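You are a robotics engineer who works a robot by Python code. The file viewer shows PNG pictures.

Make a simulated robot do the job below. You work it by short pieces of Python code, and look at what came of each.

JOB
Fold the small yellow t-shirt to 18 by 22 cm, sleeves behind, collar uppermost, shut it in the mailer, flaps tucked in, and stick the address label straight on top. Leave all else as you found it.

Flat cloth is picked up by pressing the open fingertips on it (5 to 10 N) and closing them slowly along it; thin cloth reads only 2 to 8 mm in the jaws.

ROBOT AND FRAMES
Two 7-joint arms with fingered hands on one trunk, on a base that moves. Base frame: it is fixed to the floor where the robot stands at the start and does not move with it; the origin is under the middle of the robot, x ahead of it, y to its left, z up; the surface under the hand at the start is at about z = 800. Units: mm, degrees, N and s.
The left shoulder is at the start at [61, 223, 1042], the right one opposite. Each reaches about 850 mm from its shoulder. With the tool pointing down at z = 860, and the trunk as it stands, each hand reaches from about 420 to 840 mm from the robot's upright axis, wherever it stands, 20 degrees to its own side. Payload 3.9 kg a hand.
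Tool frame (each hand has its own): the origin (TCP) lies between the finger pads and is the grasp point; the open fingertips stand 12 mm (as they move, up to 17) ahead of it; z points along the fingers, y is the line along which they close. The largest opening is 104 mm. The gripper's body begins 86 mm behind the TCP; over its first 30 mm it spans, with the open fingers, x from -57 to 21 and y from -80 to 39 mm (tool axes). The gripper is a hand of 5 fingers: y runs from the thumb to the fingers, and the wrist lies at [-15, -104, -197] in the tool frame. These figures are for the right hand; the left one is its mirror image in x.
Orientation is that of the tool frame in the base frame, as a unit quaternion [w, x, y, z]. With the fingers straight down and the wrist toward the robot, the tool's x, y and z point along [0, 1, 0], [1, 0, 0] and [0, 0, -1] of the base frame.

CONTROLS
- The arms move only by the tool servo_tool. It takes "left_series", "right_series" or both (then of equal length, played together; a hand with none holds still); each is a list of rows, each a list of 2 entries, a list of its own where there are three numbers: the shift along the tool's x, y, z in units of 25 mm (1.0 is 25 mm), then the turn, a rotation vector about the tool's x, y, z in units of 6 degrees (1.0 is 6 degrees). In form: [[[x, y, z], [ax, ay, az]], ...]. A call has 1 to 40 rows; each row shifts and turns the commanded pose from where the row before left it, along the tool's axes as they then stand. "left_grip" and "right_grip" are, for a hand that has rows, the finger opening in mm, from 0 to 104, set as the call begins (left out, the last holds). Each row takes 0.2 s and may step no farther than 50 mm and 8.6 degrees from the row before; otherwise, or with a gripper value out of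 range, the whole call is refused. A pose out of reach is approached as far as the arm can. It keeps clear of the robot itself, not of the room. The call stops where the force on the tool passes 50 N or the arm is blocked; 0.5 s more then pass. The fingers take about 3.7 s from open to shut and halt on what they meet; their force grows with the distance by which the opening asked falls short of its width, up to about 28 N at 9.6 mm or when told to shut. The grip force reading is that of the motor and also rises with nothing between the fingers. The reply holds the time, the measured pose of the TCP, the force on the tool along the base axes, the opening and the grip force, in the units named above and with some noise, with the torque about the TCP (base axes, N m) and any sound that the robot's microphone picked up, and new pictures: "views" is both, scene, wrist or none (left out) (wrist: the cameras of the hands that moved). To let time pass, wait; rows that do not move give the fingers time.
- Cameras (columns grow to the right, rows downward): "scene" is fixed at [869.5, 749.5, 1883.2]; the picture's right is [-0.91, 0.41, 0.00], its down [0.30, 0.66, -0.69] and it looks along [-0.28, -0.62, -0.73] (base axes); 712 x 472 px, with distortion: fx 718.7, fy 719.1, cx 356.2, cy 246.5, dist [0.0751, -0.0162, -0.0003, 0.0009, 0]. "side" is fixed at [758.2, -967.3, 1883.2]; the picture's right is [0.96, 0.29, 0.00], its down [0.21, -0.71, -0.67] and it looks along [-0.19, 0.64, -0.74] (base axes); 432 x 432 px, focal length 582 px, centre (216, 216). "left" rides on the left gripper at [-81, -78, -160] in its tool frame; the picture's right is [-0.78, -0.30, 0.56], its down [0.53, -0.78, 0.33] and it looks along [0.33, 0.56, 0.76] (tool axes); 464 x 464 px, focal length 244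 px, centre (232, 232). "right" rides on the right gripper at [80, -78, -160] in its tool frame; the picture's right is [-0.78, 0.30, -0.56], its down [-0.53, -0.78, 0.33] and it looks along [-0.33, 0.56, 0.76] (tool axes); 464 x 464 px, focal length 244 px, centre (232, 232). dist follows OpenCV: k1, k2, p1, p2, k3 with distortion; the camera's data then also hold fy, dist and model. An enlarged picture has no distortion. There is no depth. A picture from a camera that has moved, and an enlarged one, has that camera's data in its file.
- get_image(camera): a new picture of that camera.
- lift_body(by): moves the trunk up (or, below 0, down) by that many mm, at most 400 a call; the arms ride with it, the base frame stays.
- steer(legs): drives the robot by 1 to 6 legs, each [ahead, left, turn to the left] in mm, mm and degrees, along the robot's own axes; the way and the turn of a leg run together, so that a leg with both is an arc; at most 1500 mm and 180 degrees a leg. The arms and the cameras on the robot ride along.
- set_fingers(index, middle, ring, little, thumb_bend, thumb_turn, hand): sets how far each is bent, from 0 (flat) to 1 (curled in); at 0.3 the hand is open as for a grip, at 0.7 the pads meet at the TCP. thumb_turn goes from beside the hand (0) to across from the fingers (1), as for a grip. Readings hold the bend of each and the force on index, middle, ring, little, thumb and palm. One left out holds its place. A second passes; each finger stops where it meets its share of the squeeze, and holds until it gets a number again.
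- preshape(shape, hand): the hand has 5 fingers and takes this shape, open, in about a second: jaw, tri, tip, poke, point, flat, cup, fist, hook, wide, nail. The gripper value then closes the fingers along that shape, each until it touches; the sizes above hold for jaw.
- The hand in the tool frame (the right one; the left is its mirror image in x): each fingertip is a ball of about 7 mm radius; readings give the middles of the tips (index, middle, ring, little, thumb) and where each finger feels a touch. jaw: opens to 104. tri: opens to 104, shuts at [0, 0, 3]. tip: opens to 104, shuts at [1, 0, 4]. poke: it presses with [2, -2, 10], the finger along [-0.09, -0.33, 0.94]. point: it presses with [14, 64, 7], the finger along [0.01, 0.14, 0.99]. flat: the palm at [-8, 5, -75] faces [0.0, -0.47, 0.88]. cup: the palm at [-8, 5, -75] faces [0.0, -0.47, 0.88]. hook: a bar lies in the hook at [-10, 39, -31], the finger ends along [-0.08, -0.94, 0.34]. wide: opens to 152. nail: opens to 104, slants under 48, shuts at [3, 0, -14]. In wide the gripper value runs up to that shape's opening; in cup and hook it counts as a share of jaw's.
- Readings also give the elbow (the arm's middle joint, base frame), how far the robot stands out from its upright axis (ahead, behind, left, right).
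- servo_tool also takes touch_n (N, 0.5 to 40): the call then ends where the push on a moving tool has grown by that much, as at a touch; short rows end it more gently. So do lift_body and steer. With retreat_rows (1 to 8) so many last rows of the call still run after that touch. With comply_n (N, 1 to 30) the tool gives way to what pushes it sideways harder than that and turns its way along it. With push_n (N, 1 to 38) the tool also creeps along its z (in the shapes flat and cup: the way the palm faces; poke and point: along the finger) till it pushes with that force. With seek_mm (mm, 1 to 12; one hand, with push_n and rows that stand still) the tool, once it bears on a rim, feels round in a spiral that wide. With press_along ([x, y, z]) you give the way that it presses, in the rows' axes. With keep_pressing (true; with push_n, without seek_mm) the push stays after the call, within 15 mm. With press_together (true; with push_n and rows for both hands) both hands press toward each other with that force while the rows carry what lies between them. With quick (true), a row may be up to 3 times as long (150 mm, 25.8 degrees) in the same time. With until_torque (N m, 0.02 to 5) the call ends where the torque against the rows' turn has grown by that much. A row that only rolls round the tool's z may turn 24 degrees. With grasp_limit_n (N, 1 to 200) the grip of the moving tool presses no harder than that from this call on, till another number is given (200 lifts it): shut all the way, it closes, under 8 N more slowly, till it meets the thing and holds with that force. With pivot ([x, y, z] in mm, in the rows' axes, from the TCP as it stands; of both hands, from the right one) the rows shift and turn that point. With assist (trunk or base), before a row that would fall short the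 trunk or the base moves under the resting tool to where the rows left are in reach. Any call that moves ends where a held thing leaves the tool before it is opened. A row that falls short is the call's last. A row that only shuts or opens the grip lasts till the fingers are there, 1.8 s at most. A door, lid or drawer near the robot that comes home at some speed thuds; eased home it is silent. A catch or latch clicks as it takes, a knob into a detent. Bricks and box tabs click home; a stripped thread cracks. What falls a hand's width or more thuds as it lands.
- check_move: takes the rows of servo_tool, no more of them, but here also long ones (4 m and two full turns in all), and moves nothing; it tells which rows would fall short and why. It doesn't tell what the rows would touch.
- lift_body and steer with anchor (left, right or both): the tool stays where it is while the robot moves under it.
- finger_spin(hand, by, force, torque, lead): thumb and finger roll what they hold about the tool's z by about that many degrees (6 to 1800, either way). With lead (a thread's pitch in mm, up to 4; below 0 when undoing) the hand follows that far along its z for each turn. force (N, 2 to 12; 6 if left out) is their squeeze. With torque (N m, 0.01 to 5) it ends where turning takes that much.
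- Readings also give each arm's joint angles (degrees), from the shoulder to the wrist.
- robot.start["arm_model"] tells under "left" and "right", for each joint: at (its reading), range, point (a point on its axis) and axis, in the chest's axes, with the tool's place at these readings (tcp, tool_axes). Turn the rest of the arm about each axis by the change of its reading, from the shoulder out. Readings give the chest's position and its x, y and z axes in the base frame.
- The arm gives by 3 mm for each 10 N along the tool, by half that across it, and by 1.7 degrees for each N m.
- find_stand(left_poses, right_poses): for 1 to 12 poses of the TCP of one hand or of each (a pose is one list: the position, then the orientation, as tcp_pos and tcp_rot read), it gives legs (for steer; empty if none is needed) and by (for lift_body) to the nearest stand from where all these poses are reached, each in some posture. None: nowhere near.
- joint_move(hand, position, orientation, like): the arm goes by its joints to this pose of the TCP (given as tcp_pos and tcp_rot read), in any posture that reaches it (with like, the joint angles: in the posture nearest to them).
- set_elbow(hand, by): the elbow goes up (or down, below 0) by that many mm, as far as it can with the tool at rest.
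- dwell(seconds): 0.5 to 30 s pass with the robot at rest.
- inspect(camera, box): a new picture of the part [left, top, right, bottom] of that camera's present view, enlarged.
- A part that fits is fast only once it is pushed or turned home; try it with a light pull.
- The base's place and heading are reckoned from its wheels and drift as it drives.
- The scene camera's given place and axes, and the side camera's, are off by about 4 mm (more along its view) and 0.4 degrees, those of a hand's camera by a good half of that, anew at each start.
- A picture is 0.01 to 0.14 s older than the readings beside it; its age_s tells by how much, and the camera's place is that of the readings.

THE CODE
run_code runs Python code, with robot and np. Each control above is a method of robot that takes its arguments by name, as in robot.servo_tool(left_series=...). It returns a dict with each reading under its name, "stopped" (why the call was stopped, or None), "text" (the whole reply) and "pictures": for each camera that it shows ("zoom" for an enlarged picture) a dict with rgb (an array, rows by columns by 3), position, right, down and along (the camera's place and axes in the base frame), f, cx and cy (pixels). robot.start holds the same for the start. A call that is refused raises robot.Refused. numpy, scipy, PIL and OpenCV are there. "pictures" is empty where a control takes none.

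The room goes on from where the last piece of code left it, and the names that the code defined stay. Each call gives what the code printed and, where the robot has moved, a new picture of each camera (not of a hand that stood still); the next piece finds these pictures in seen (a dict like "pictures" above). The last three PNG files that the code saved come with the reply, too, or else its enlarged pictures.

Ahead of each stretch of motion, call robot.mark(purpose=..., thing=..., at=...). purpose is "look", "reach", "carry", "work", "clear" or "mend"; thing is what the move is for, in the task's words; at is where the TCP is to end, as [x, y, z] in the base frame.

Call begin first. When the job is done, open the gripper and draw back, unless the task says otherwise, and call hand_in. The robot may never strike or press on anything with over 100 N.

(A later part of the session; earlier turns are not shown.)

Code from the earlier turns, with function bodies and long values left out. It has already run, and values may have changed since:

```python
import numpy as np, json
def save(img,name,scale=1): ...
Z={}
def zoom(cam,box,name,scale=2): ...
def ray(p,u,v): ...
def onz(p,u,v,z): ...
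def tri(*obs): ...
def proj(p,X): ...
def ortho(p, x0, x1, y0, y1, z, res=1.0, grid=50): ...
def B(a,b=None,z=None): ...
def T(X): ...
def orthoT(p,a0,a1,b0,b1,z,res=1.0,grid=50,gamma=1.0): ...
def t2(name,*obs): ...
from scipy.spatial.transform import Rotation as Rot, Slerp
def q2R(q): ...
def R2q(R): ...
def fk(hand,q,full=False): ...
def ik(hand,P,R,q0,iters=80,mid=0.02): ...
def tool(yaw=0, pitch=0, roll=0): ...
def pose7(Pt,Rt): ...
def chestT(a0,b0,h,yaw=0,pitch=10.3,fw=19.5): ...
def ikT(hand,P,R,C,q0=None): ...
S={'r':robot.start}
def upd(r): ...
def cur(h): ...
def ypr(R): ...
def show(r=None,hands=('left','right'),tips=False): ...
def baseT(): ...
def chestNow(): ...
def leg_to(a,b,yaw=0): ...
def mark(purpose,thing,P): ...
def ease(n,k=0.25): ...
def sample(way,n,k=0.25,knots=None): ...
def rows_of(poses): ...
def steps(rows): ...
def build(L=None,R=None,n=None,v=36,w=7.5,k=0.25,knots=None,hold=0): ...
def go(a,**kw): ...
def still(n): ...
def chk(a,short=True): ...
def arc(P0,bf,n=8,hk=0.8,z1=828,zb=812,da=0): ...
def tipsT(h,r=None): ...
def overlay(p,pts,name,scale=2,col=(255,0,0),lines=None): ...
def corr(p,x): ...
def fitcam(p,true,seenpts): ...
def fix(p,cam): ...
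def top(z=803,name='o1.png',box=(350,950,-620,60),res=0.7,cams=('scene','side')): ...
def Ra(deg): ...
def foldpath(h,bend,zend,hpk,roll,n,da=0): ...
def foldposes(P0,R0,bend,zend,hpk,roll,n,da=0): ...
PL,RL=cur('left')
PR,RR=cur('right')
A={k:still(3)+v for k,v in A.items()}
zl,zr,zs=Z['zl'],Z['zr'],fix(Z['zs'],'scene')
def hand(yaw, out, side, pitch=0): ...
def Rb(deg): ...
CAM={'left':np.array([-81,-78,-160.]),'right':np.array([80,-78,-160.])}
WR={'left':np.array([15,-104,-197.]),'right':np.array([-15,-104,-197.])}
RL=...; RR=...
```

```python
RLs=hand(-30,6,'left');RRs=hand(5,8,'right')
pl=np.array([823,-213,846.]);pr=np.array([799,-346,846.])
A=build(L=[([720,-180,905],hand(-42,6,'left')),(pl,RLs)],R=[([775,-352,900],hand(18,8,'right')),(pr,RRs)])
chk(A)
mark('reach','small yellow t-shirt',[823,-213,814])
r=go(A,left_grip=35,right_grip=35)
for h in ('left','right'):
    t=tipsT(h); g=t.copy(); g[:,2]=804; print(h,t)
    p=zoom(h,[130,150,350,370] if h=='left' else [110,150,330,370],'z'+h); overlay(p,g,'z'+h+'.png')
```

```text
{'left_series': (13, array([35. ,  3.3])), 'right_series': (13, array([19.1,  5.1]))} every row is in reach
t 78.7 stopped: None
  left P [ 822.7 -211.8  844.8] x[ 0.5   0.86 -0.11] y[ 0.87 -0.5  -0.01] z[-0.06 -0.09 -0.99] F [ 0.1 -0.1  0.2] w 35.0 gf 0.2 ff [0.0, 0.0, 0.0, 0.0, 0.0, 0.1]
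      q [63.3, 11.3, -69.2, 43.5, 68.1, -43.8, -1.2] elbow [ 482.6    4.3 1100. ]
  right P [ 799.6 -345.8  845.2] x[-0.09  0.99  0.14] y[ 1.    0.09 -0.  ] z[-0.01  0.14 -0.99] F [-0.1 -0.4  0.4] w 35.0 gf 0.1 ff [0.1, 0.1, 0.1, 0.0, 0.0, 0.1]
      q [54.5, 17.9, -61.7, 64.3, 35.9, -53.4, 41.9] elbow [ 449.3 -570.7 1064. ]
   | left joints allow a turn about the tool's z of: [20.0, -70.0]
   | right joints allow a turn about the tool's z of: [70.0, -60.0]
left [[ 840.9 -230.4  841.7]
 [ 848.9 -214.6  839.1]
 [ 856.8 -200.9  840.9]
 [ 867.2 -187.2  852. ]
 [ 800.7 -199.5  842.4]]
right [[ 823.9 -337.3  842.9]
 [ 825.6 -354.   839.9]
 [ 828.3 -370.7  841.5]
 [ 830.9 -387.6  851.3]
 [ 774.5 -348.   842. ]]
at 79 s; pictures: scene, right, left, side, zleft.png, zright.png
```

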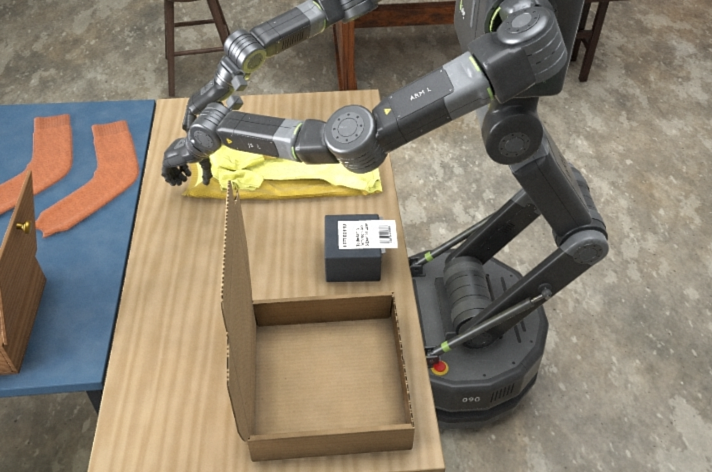

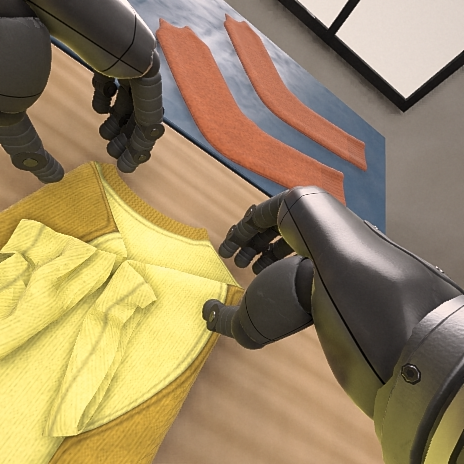

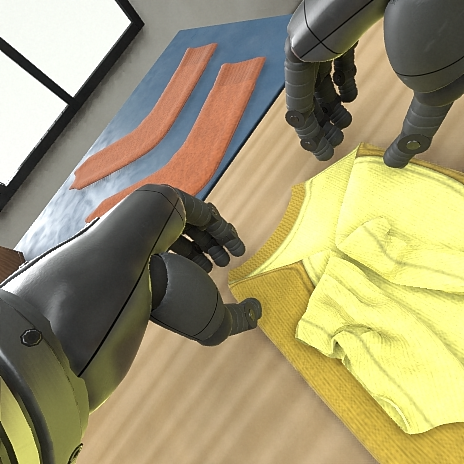

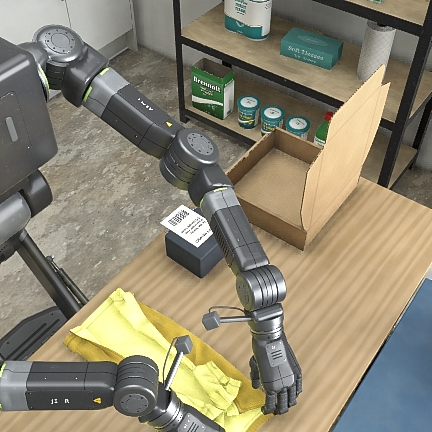

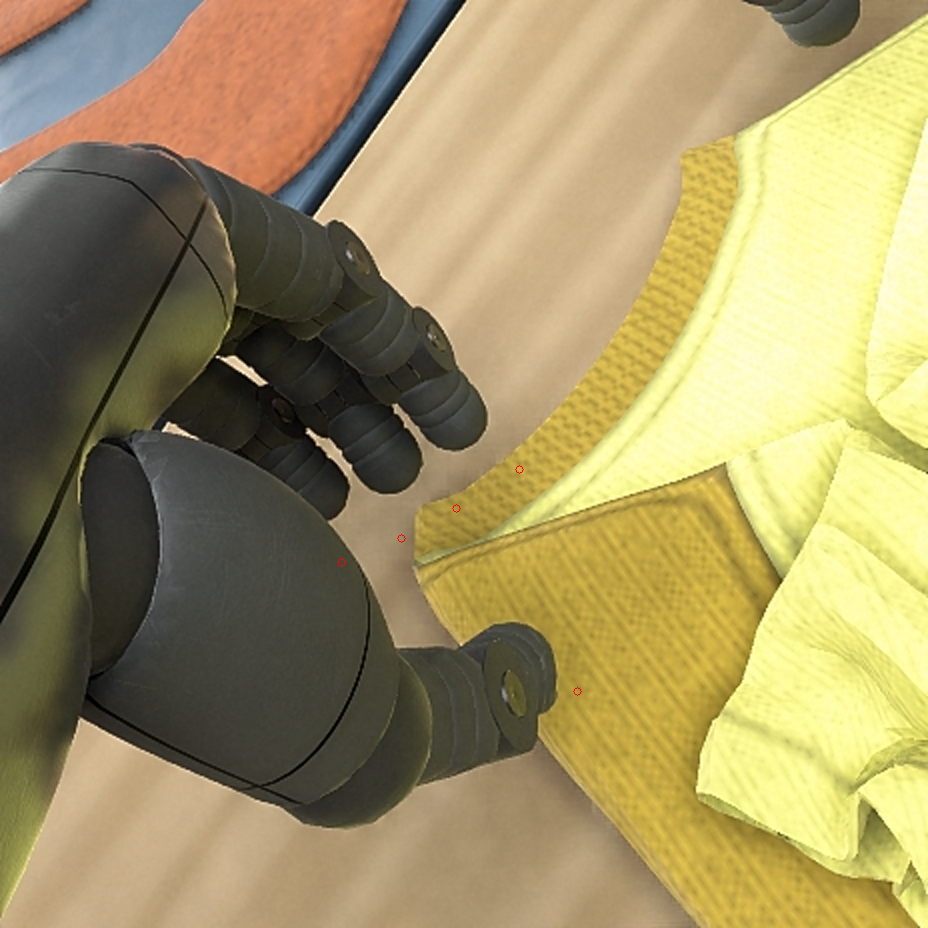

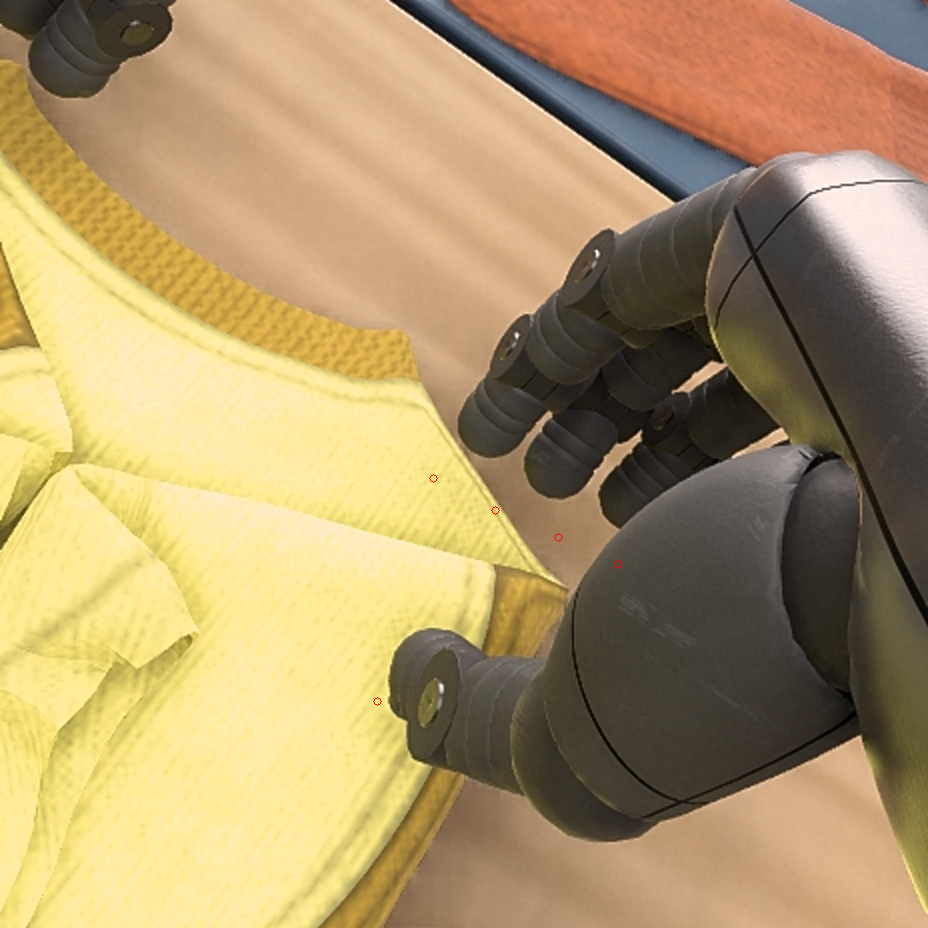

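```python
A=build(L=[([823,-212,820],RLs)],R=[([800,-348,820],RRs)],n=4,hold=5)
r=go(A,push_n=7)
print(tipsT('left'),tipsT('right'))
if r['stopped'] is None:
    r=go({'left_series':still(8),'right_series':still(8)},push_n=7,left_grip=0,right_grip=0)
    print(tipsT('left'),tipsT('right'))
zoom('left',[130,150,350,370],'zl',1.5); zoom('right',[110,150,330,370],'zr',1.5)
_=top(cams=('side',))
```

```text
t 81.0 stopped: None
  left P [ 823.2 -213.7  814.1] x[ 0.5   0.86 -0.1 ] y[ 0.87 -0.5   0.  ] z[-0.05 -0.09 -0.99] F [-0.1 -0.1  7.1] w 35.0 gf 0.0 ff [0.0, 0.0, 0.0, 0.1, 0.0, 0.1]
      q [61.5, 7.3, -67.6, 35.0, 70.0, -40.2, -8.0] elbow [ 480.1  -17.9 1090. ]
  right P [ 800.8 -345.6  814.6] x[-0.09  0.99  0.14] y[1.   0.09 0.  ] z[-0.01  0.14 -0.99] F [-0.5 -1.   6.8] w 32.4 gf 0.0 ff [0.0, 0.1, 0.1, 0.0, 0.1, 0.1]
      q [52.9, 15.6, -61.8, 58.4, 35.3, -48.7, 40.1] elbow [ 446.7 -557.8 1054. ]
   | left joints allow a turn about the tool's z of: [0.0, -70.0]
   | right joints allow a turn about the tool's z of: [70.0, -50.0]
[[ 841.4 -232.3  811.1]
 [ 850.7 -217.2  809.7]
 [ 857.3 -202.8  810.5]
 [ 867.6 -189.2  821.7]
 [ 801.2 -201.5  811.5]] [[ 825.1 -337.1  812.3]
 [ 825.2 -353.6  808.9]
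 [ 829.5 -370.5  810.9]
 [ 832.  -387.4  820.7]
 [ 775.3 -347.4  810.9]]
t 84.8 stopped: None
  left P [ 823.  -213.5  813. ] x[ 0.5   0.86 -0.1 ] y[ 0.87 -0.5   0.  ] z[-0.05 -0.09 -0.99] F [-0.1  0.8  6.1] w 0.0 gf 27.9 ff [0.1, 0.1, 0.0, 0.0, 0.0, 0.1]
      q [61.3, 7.4, -67.6, 35.3, 69.8, -39.9, -7.9] elbow [ 479.7  -16.9 1089. ]
  right P [ 800.4 -344.2  814.8] x[-0.09  0.99  0.14] y[1.   0.09 0.01] z[-0.01  0.14 -0.99] F [0.5 0.9 6.2] w 0.0 gf 28.3 ff [0.1, 0.0, 0.0, 0.0, 0.0, 0.1]
      q [52.7, 15.7, -61.8, 58.8, 34.9, -48.5, 40.4] elbow [ 446.1 -559.1 1054. ]
   | left joints allow a turn about the tool's z of: [0.0, -60.0]
   | right joints allow a turn about the tool's z of: [70.0, -50.0]
[[ 821.8 -220.2  810.3]
 [ 828.5 -202.7  808.5]
 [ 836.5 -189.7  810.1]
 [ 846.4 -176.6  820.8]
 [ 812.  -208.8  811. ]] [[ 804.3 -337.2  810.6]
 [ 802.  -356.6  808.6]
 [ 802.7 -370.9  810.9]
 [ 805.7 -387.4  820.4]
 [ 790.6 -343.6  812.5]]
at 85 s; pictures: scene, right, left, side, zl.png, zr.png, top_side.png
```

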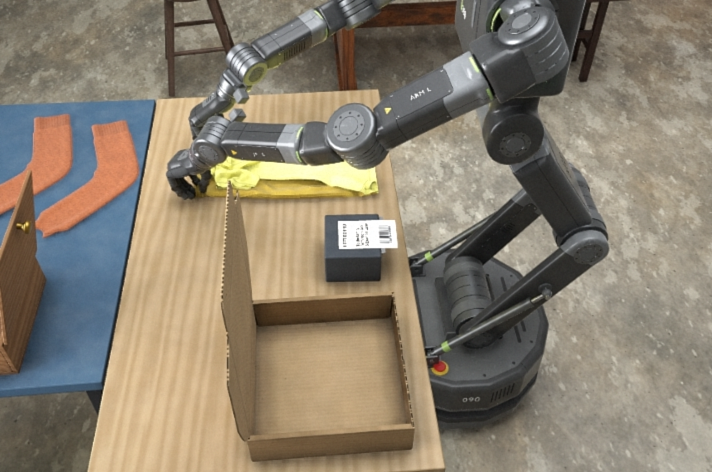

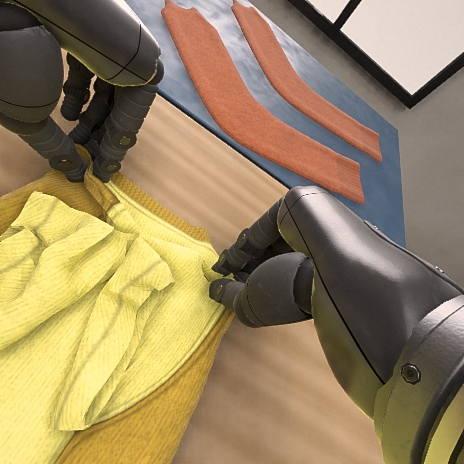

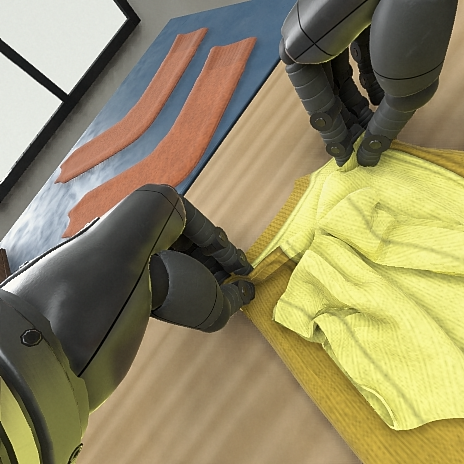

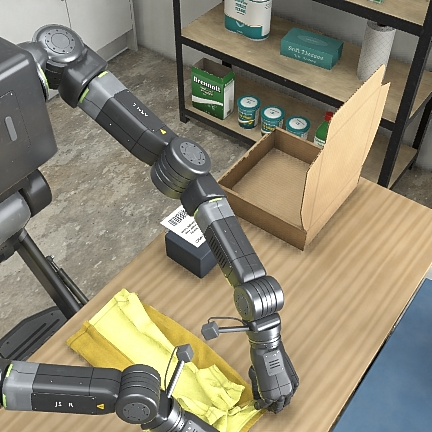

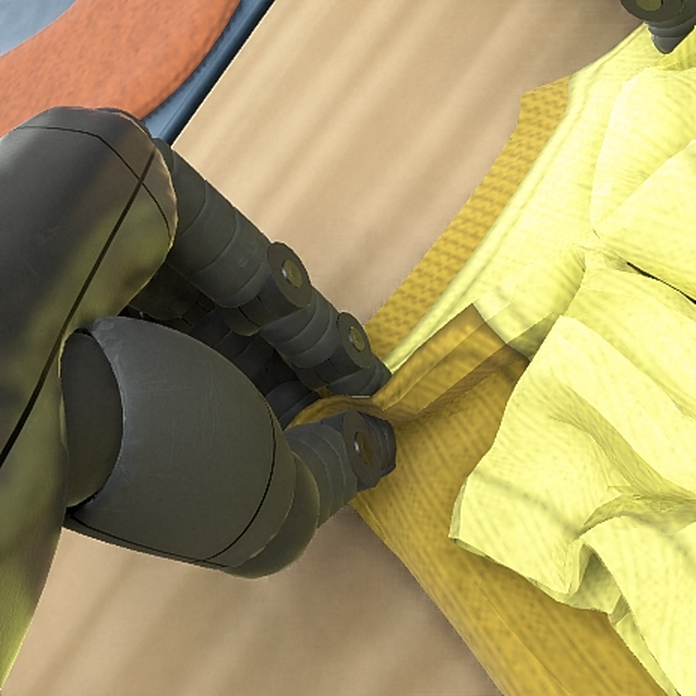

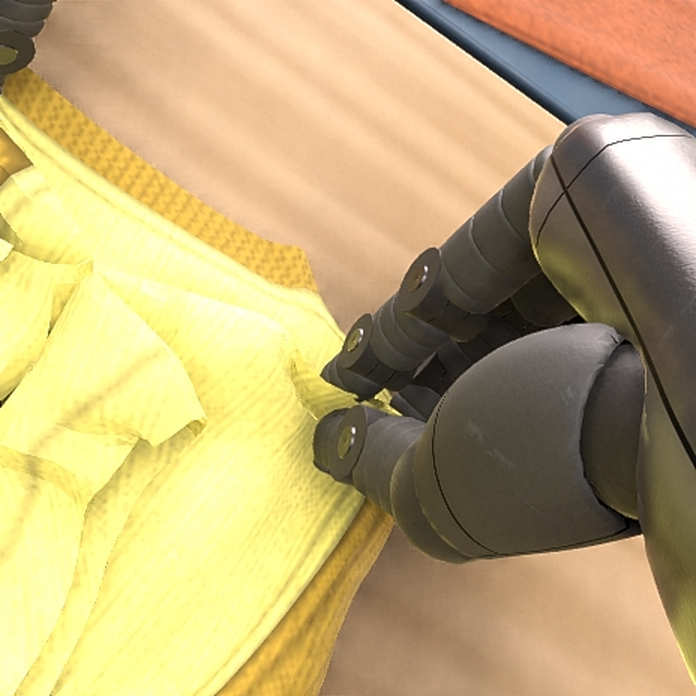

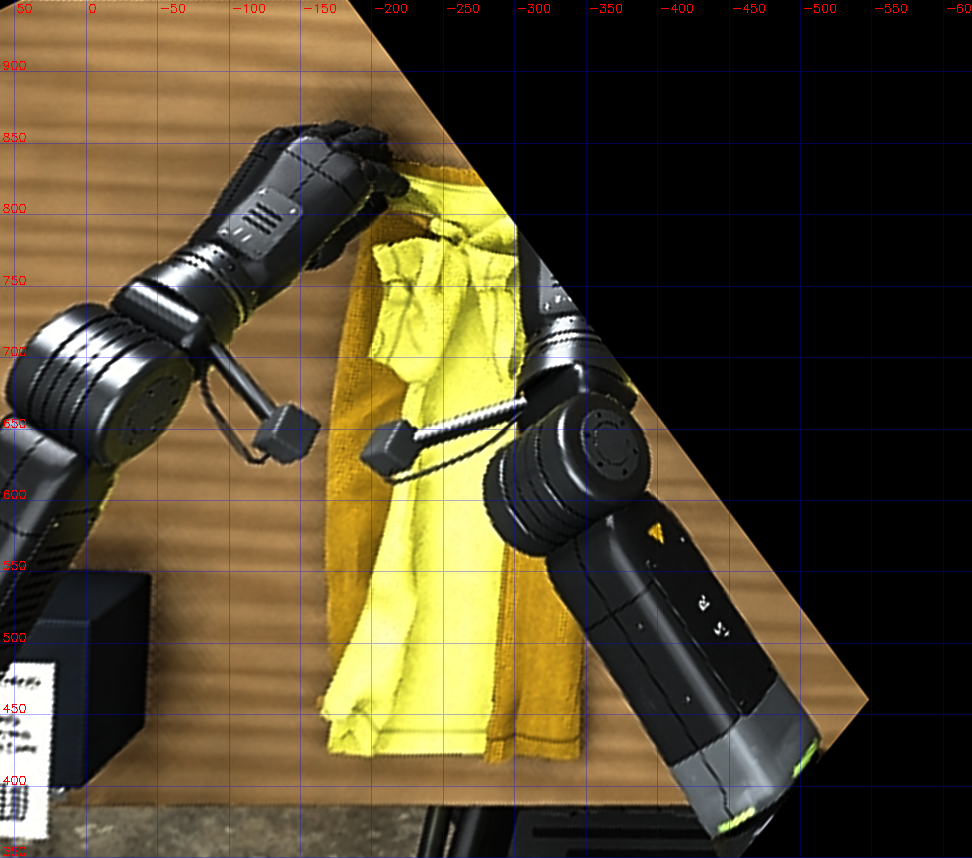

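```python
PL,RL0=cur('left');PR,RR0=cur('right')
A=build(L=[([817,-213,833],RL0),([745,-209,905],Rb(14)@RL0),([655,-204,964],Rb(30)@RL0)],R=[([795,-344,833],RR0),([732,-340,895],Rb(14)@RR0),([650,-336,949],Rb(30)@RR0)],n=14,knots=[0,1,5,9.5],k=0.25)
chk(A)
mark('work','small yellow t-shirt',[479,-195,845])
r=go(A)
_=top()
```

```text
{'left_series': (14, array([23.8,  3.1])), 'right_series': (14, array([20.5,  3.1]))} every row is in reach
t 88.2 stopped: None
  left P [ 653.6 -204.4  960.7] x[0.48 0.86 0.16] y[ 0.75 -0.5   0.43] z[ 0.45 -0.09 -0.89] F [0.1 0.1 0.1] w 0.0 gf 28.1 ff [0.0, 0.0, 0.0, 0.0, 0.1, 0.0]
      q [43.6, 39.8, -65.5, 120.7, 6.4, -57.5, 46.6] elbow [ 376.6  155.2 1055. ]
  right P [ 649.2 -337.1  944.8] x[-0.15  0.99  0.08] y[0.86 0.09 0.5 ] z[ 0.48  0.14 -0.86] F [0.3 0.2 0.1] w 0.0 gf 27.5 ff [0.1, 0.0, 0.0, 0.0, 0.0, 0.0]
      q [31.7, 34.9, -60.1, 121.3, -12.3, -66.7, 68.6] elbow [ 340.1 -659.5 1009. ]
   | left joints allow a turn about the tool's z of: [270.0, -100.0]
   | right joints allow a turn about the tool's z of: [90.0, -90.0]
at 90 s; pictures: scene, right, left, side, top_scene.png, top_side.png
```

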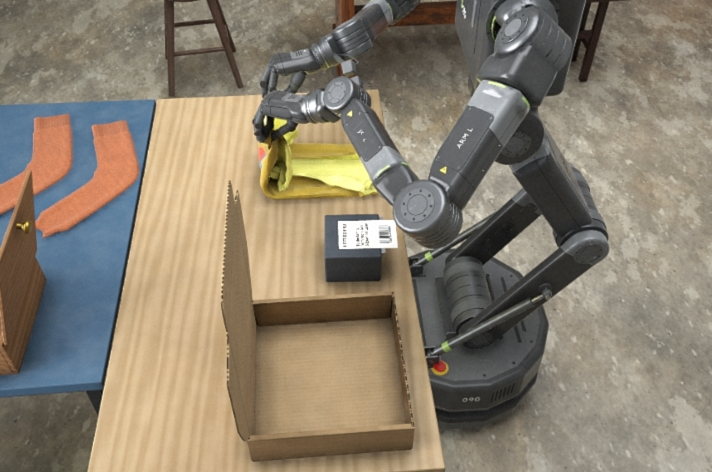

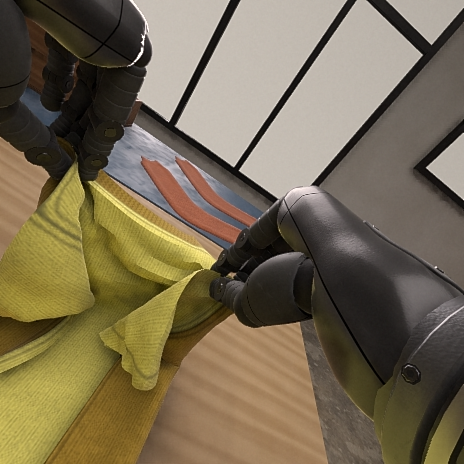

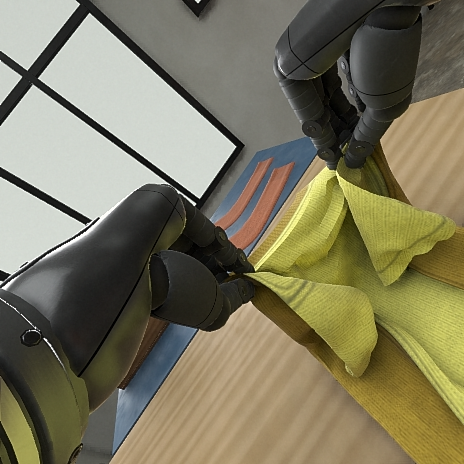

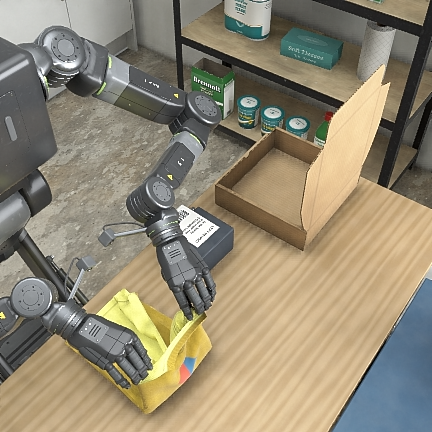

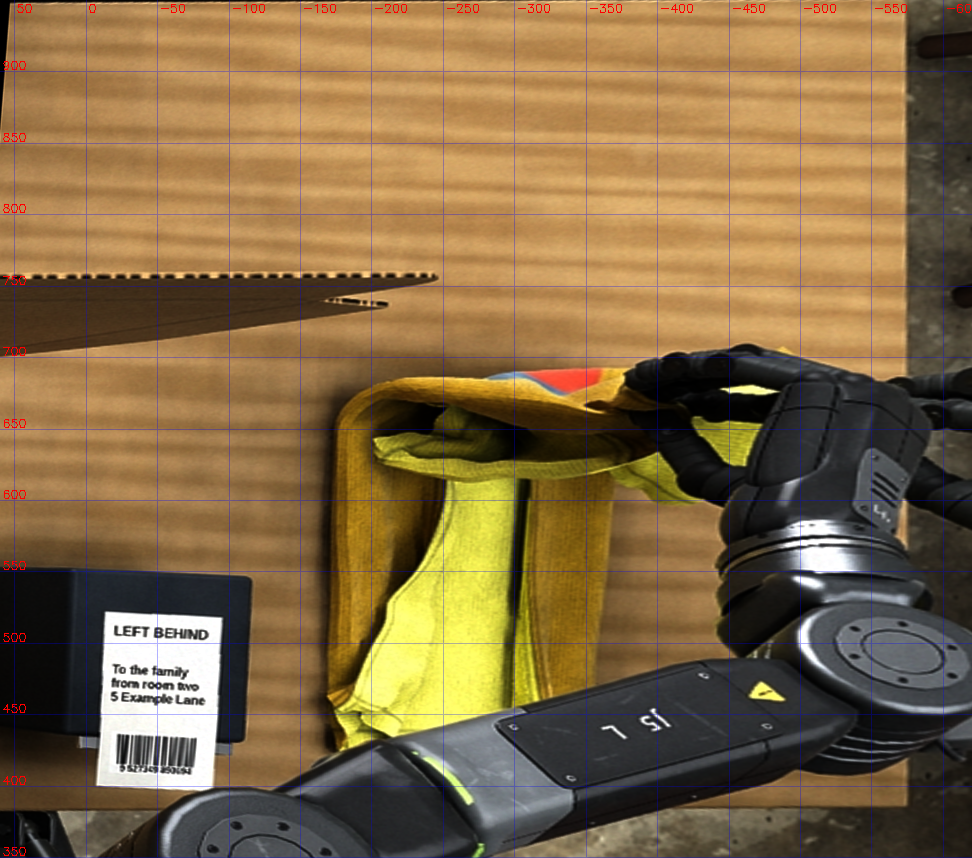

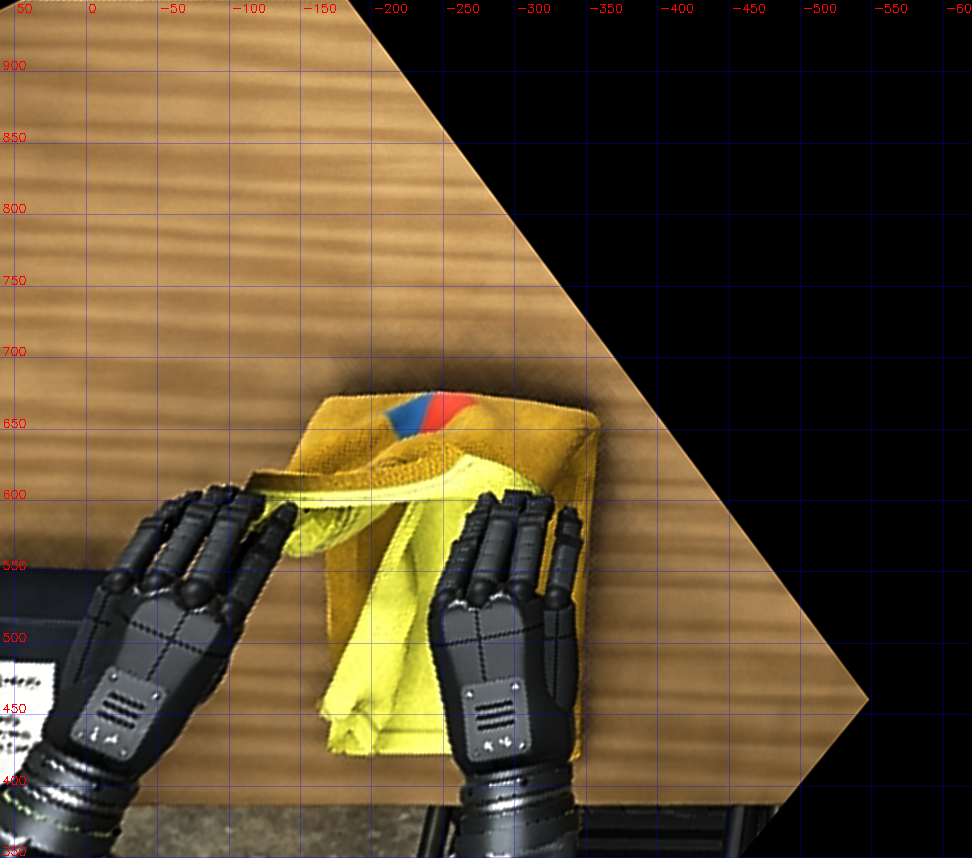

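```python
C=chestNow()
PL,RL=cur('left');PR,RR=cur('right')
for da in (-100,-140,-180,-220):
    C2=(C[0]+np.array([da,0,0]),C[1]); out=[]
    for h,P,R in [('left',PL,RL),('left',[479,-195,845],Rb(60)@RL0),('right',[489,-327,845],Rb(60)@RR0),('left',[440,-195,820],tool(-20)),('left',[470,-195,820],tool(-90)),('left',[470,-195,1050],tool(-90)),('left',[650,-195,1050],tool(-90))]:
        q,ep,er,mg,pts=ikT(h,P,R,C2,S['r'][h+'_joint angles'])
        out.append('%3d/%3d'%(ep+er,mg))
    print(da,' '.join(out))
zoom('scene',[240,100,340,210],'zs',1.5); zoom('left',[230,140,464,400],'zl',1.5); zoom('right',[0,140,250,400],'zr',1.5)
```

```text
-100   0/ 44   0/ 38   0/ 45   0/ 25   0/ 49   0/ 34   0/ 34
-140   0/ 52   0/ 43   0/ 50   0/ 32   0/ 57   0/ 44   0/ 29
-180   0/ 48   0/ 48   0/ 47   0/ 39   0/ 52   0/ 42  22/  4
-220   0/ 44   0/ 49   0/ 45   0/ 47   0/ 45   0/ 39  62/  0
at 90 s; pictures: zs.png, zl.png, zr.png
```

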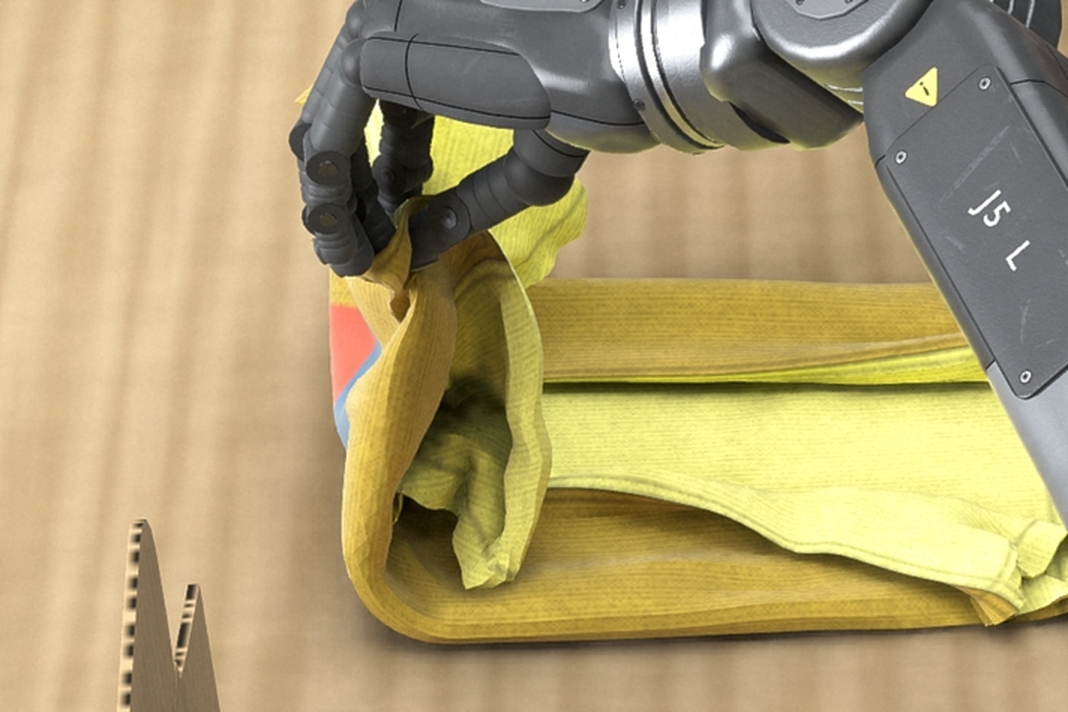

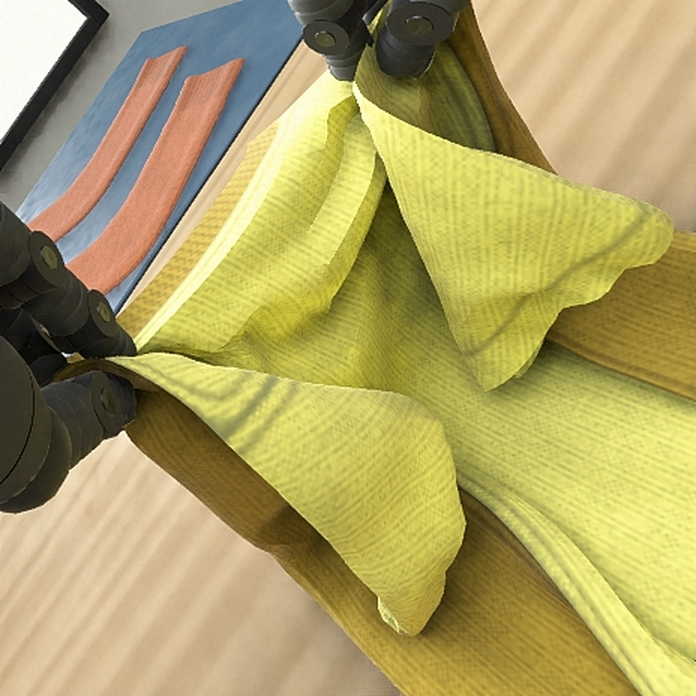

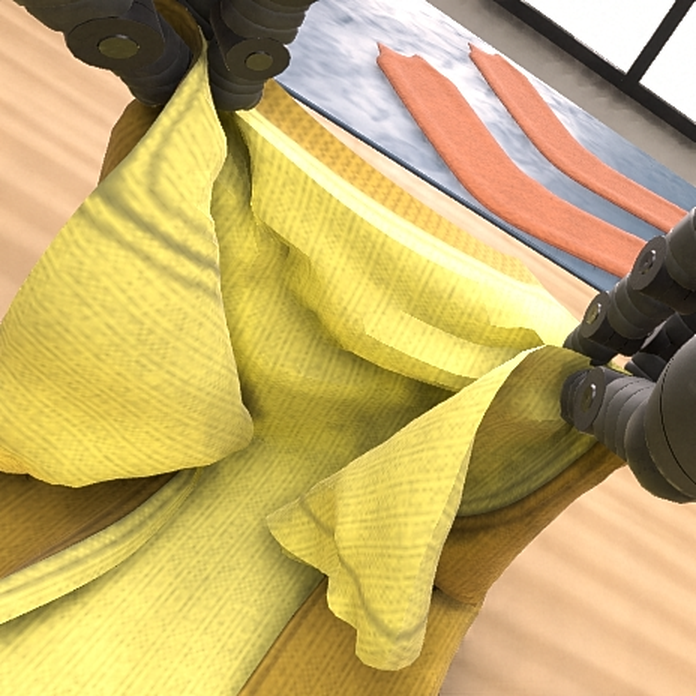

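```python
zl,zr,zs=Z['zl'],Z['zr'],fix(Z['zs'],'scene')
t2('L tip',(zl,412/1.5,632/1.5),(zs,512/1.5,580/1.5))
t2('L tip2',(zl,380/1.5,605/1.5),(zs,468/1.5,586/1.5))
t2('R tip',(zl,670/1.5,235/1.5),(zr,385/1.5,668/1.5))
t2('R tip b',(zl,668/1.5,215/1.5),(zr,418/1.5,655/1.5))
t2('R cuff low',(zl,487/1.5,390/1.5),(zr,268/1.5,515/1.5))
t2('L inner',(zl,425/1.5,405/1.5),(zr,252/1.5,432/1.5))
```

```text
L tip T [ 626.5 -191.   815. ] err [0.4, 0.4]
L tip2 T [ 641.4 -190.7  813.5] err [0.6, 0.6]
R tip T [ 590.7 -324.6  870.4] err [0.1, 0.1]
R tip b T [ 596.  -331.6  869.4] err [1.3, 1.3]
R cuff low T [ 640.8 -276.3  826.6] err [0.2, 0.2]
L inner T [ 643.1 -257.7  851.2] err [3.0, 3.0]
at 90 s; pictures: none, as the robot has not moved
```

```python
r=upd(robot.steer(legs=[[-150,0,0]],anchor='both')); show(); print(baseT())
PL,RL=cur('left');PR,RR=cur('right')
A=build(L=[([585,-200,938],Rb(42)@RL0),([520,-197,892],Rb(53)@RL0)],R=[([587,-332,926],Rb(42)@RR0),([528,-329,887],Rb(53)@RR0)],n=10,knots=[0,1,2.05],k=0.25)
chk(A)
if r['stopped'] is None:
    r=go(A)
_=top()
```

```text
t 94.0 stopped: None
  left P [ 654.5 -204.2  959.9] x[0.49 0.86 0.16] y[ 0.75 -0.51  0.43] z[ 0.45 -0.09 -0.89] F [-0.1  0.2  0. ] w 0.0 gf 27.9 ff [0.0, 0.1, 0.0, 0.0, 0.0, 0.0]
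      q [57.7, 29.7, -68.2, 87.4, 21.3, -39.2, 35.9] elbow [ 291.3  106.  1090. ]
  right P [ 650.1 -337.1  944.7] x[-0.14  0.99  0.08] y[0.86 0.08 0.5 ] z[ 0.48  0.14 -0.86] F [0.2 0.1 0.3] w 0.0 gf 28.6 ff [0.1, 0.1, 0.0, 0.1, 0.1, 0.0]
      q [46.8, 25.9, -59.2, 90.2, -0.7, -49.4, 63.4] elbow [ 261.6 -613.5 1041. ]
(np.float64(24.75908906142743), np.float64(-260.1189872132527), -0.1999999999999993)
{'left_series': (10, array([19.6,  3.1])), 'right_series': (10, array([17.5,  3.2]))} every row is in reach
t 97.4 stopped: None
  left P [ 519.2 -197.   891.7] x[0.38 0.86 0.34] y[ 0.52 -0.5   0.69] z[ 0.76 -0.09 -0.64] F [0.  0.  0.1] w 0.0 gf 27.8 ff [0.1, 0.1, 0.1, 0.1, 0.0, 0.0]
      q [14.6, 31.1, -50.6, 106.0, -48.1, -29.7, 60.2] elbow [123.3 117.3 966. ]
  right P [ 527.7 -329.6  887.7] x[-0.17  0.99  0.02] y[0.59 0.09 0.8 ] z[ 0.79  0.14 -0.6 ] F [ 0.3  0.1 -0.2] w 0.0 gf 28.1 ff [0.0, 0.0, 0.0, 0.0, 0.0, 0.1]
      q [15.7, 26.9, -55.7, 100.4, -65.5, -43.9, 95.3] elbow [ 126.4 -619.1  956. ]
   | left joints allow a turn about the tool's z of: [100.0, -70.0]
   | right joints allow a turn about the tool's z of: [80.0, -130.0]
at 98 s; pictures: scene, right, left, side, top_scene.png, top_side.png
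```

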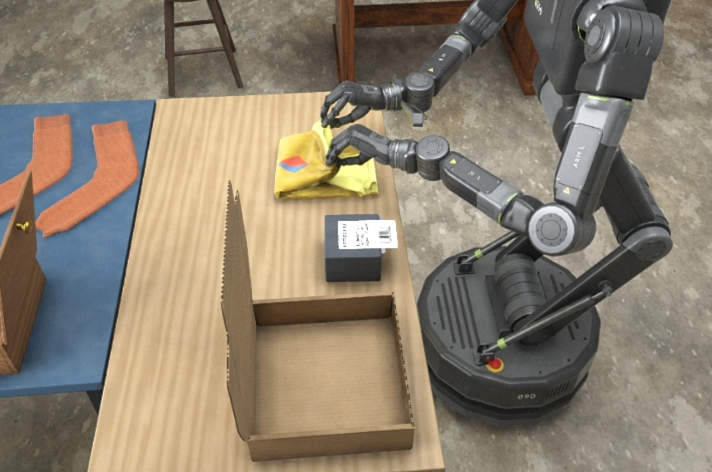

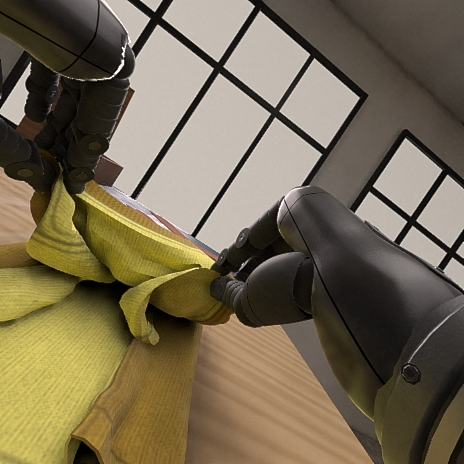

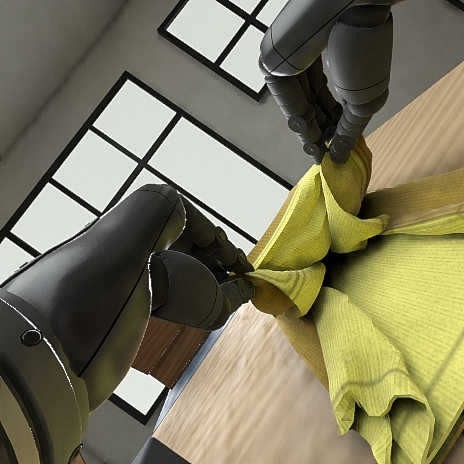

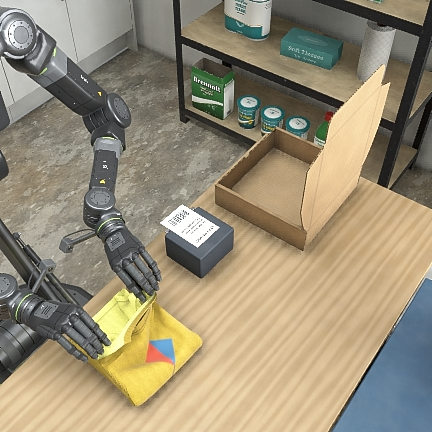

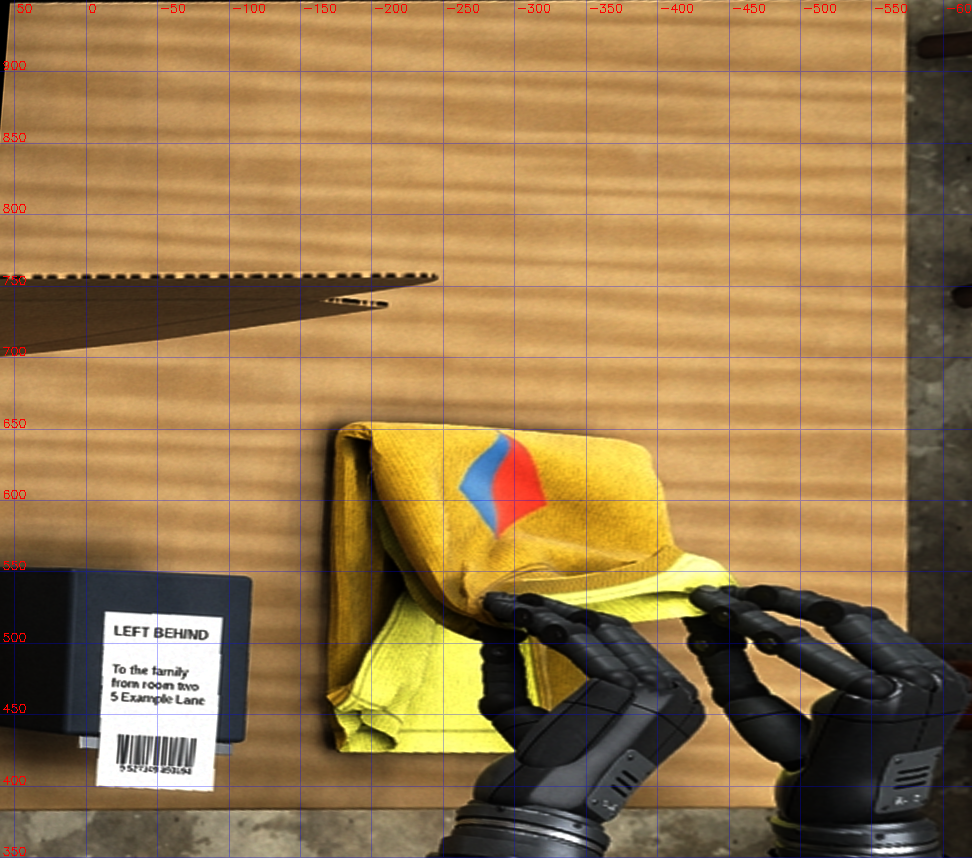

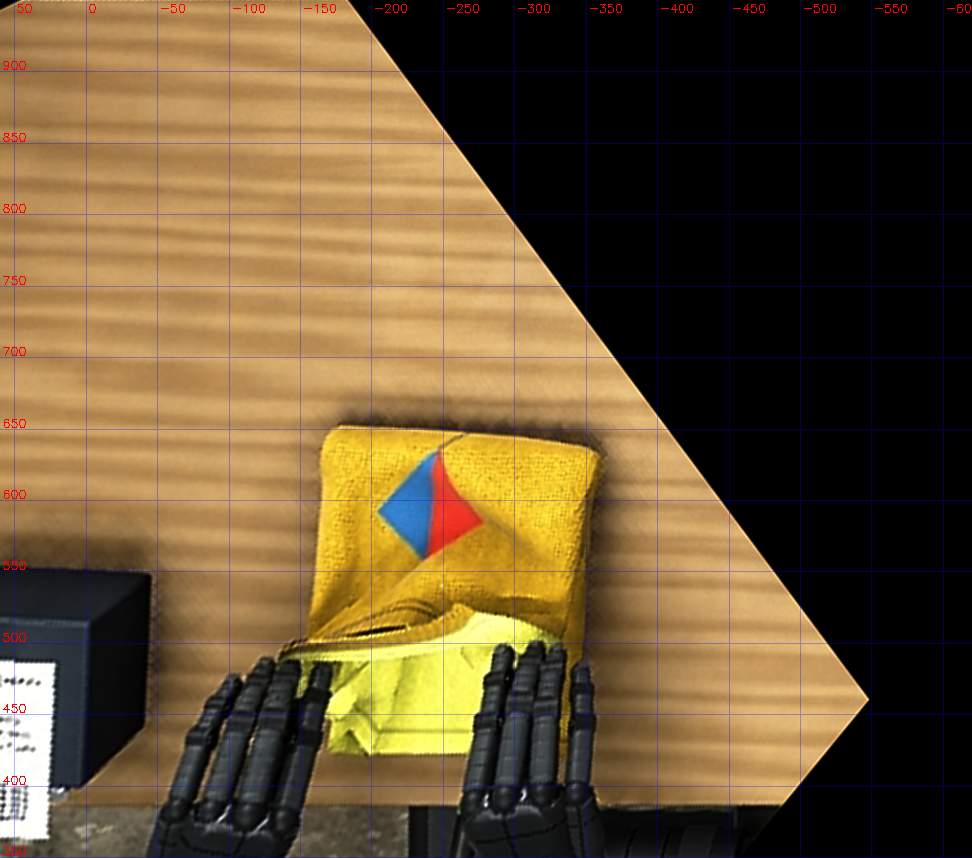

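```python
A=build(L=[([484,-195,872],Rb(59)@RL0),([462,-194,849],Rb(62)@RL0)],R=[([504,-330,870],Rb(59)@RR0),([490,-330,849],Rb(62)@RR0)],n=7,knots=[0,1,1.9],k=0.25)
chk(A)
r=go(A)
_=top(box=(350,750,-470,-60),res=0.45)
```

```text
{'left_series': (7, array([13.7,  2.1])), 'right_series': (7, array([10.1,  2. ]))} every row is in reach
t 99.6 stopped: None
  left P [ 461.9 -194.5  848.8] x[0.32 0.86 0.39] y[ 0.4  -0.5   0.77] z[ 0.86 -0.09 -0.51] F [ 0.4 -0.1  0.2] w 0.0 gf 27.9 ff [0.1, 0.0, 0.0, 0.0, 0.0, 0.1]
      q [0.8, 28.4, -48.1, 100.8, -96.5, -29.6, 94.4] elbow [ 55.7 104.3 947. ]
  right P [ 488.7 -329.1  848.5] x[-0.17  0.99 -0.01] y[0.47 0.09 0.88] z[ 0.87  0.15 -0.48] F [0.1 0.1 0.6] w 0.0 gf 27.5 ff [0.0, 0.0, 0.0, 0.0, 0.0, 0.0]
      q [10.9, 26.0, -60.5, 91.7, -92.2, -50.5, 117.0] elbow [ 100.9 -613.5  948. ]
   | left joints allow a turn about the tool's z of: [270.0, -80.0]
   | right joints allow a turn about the tool's z of: [90.0, -310.0]
at 100 s; pictures: scene, right, left, side, top_scene.png, top_side.png
```

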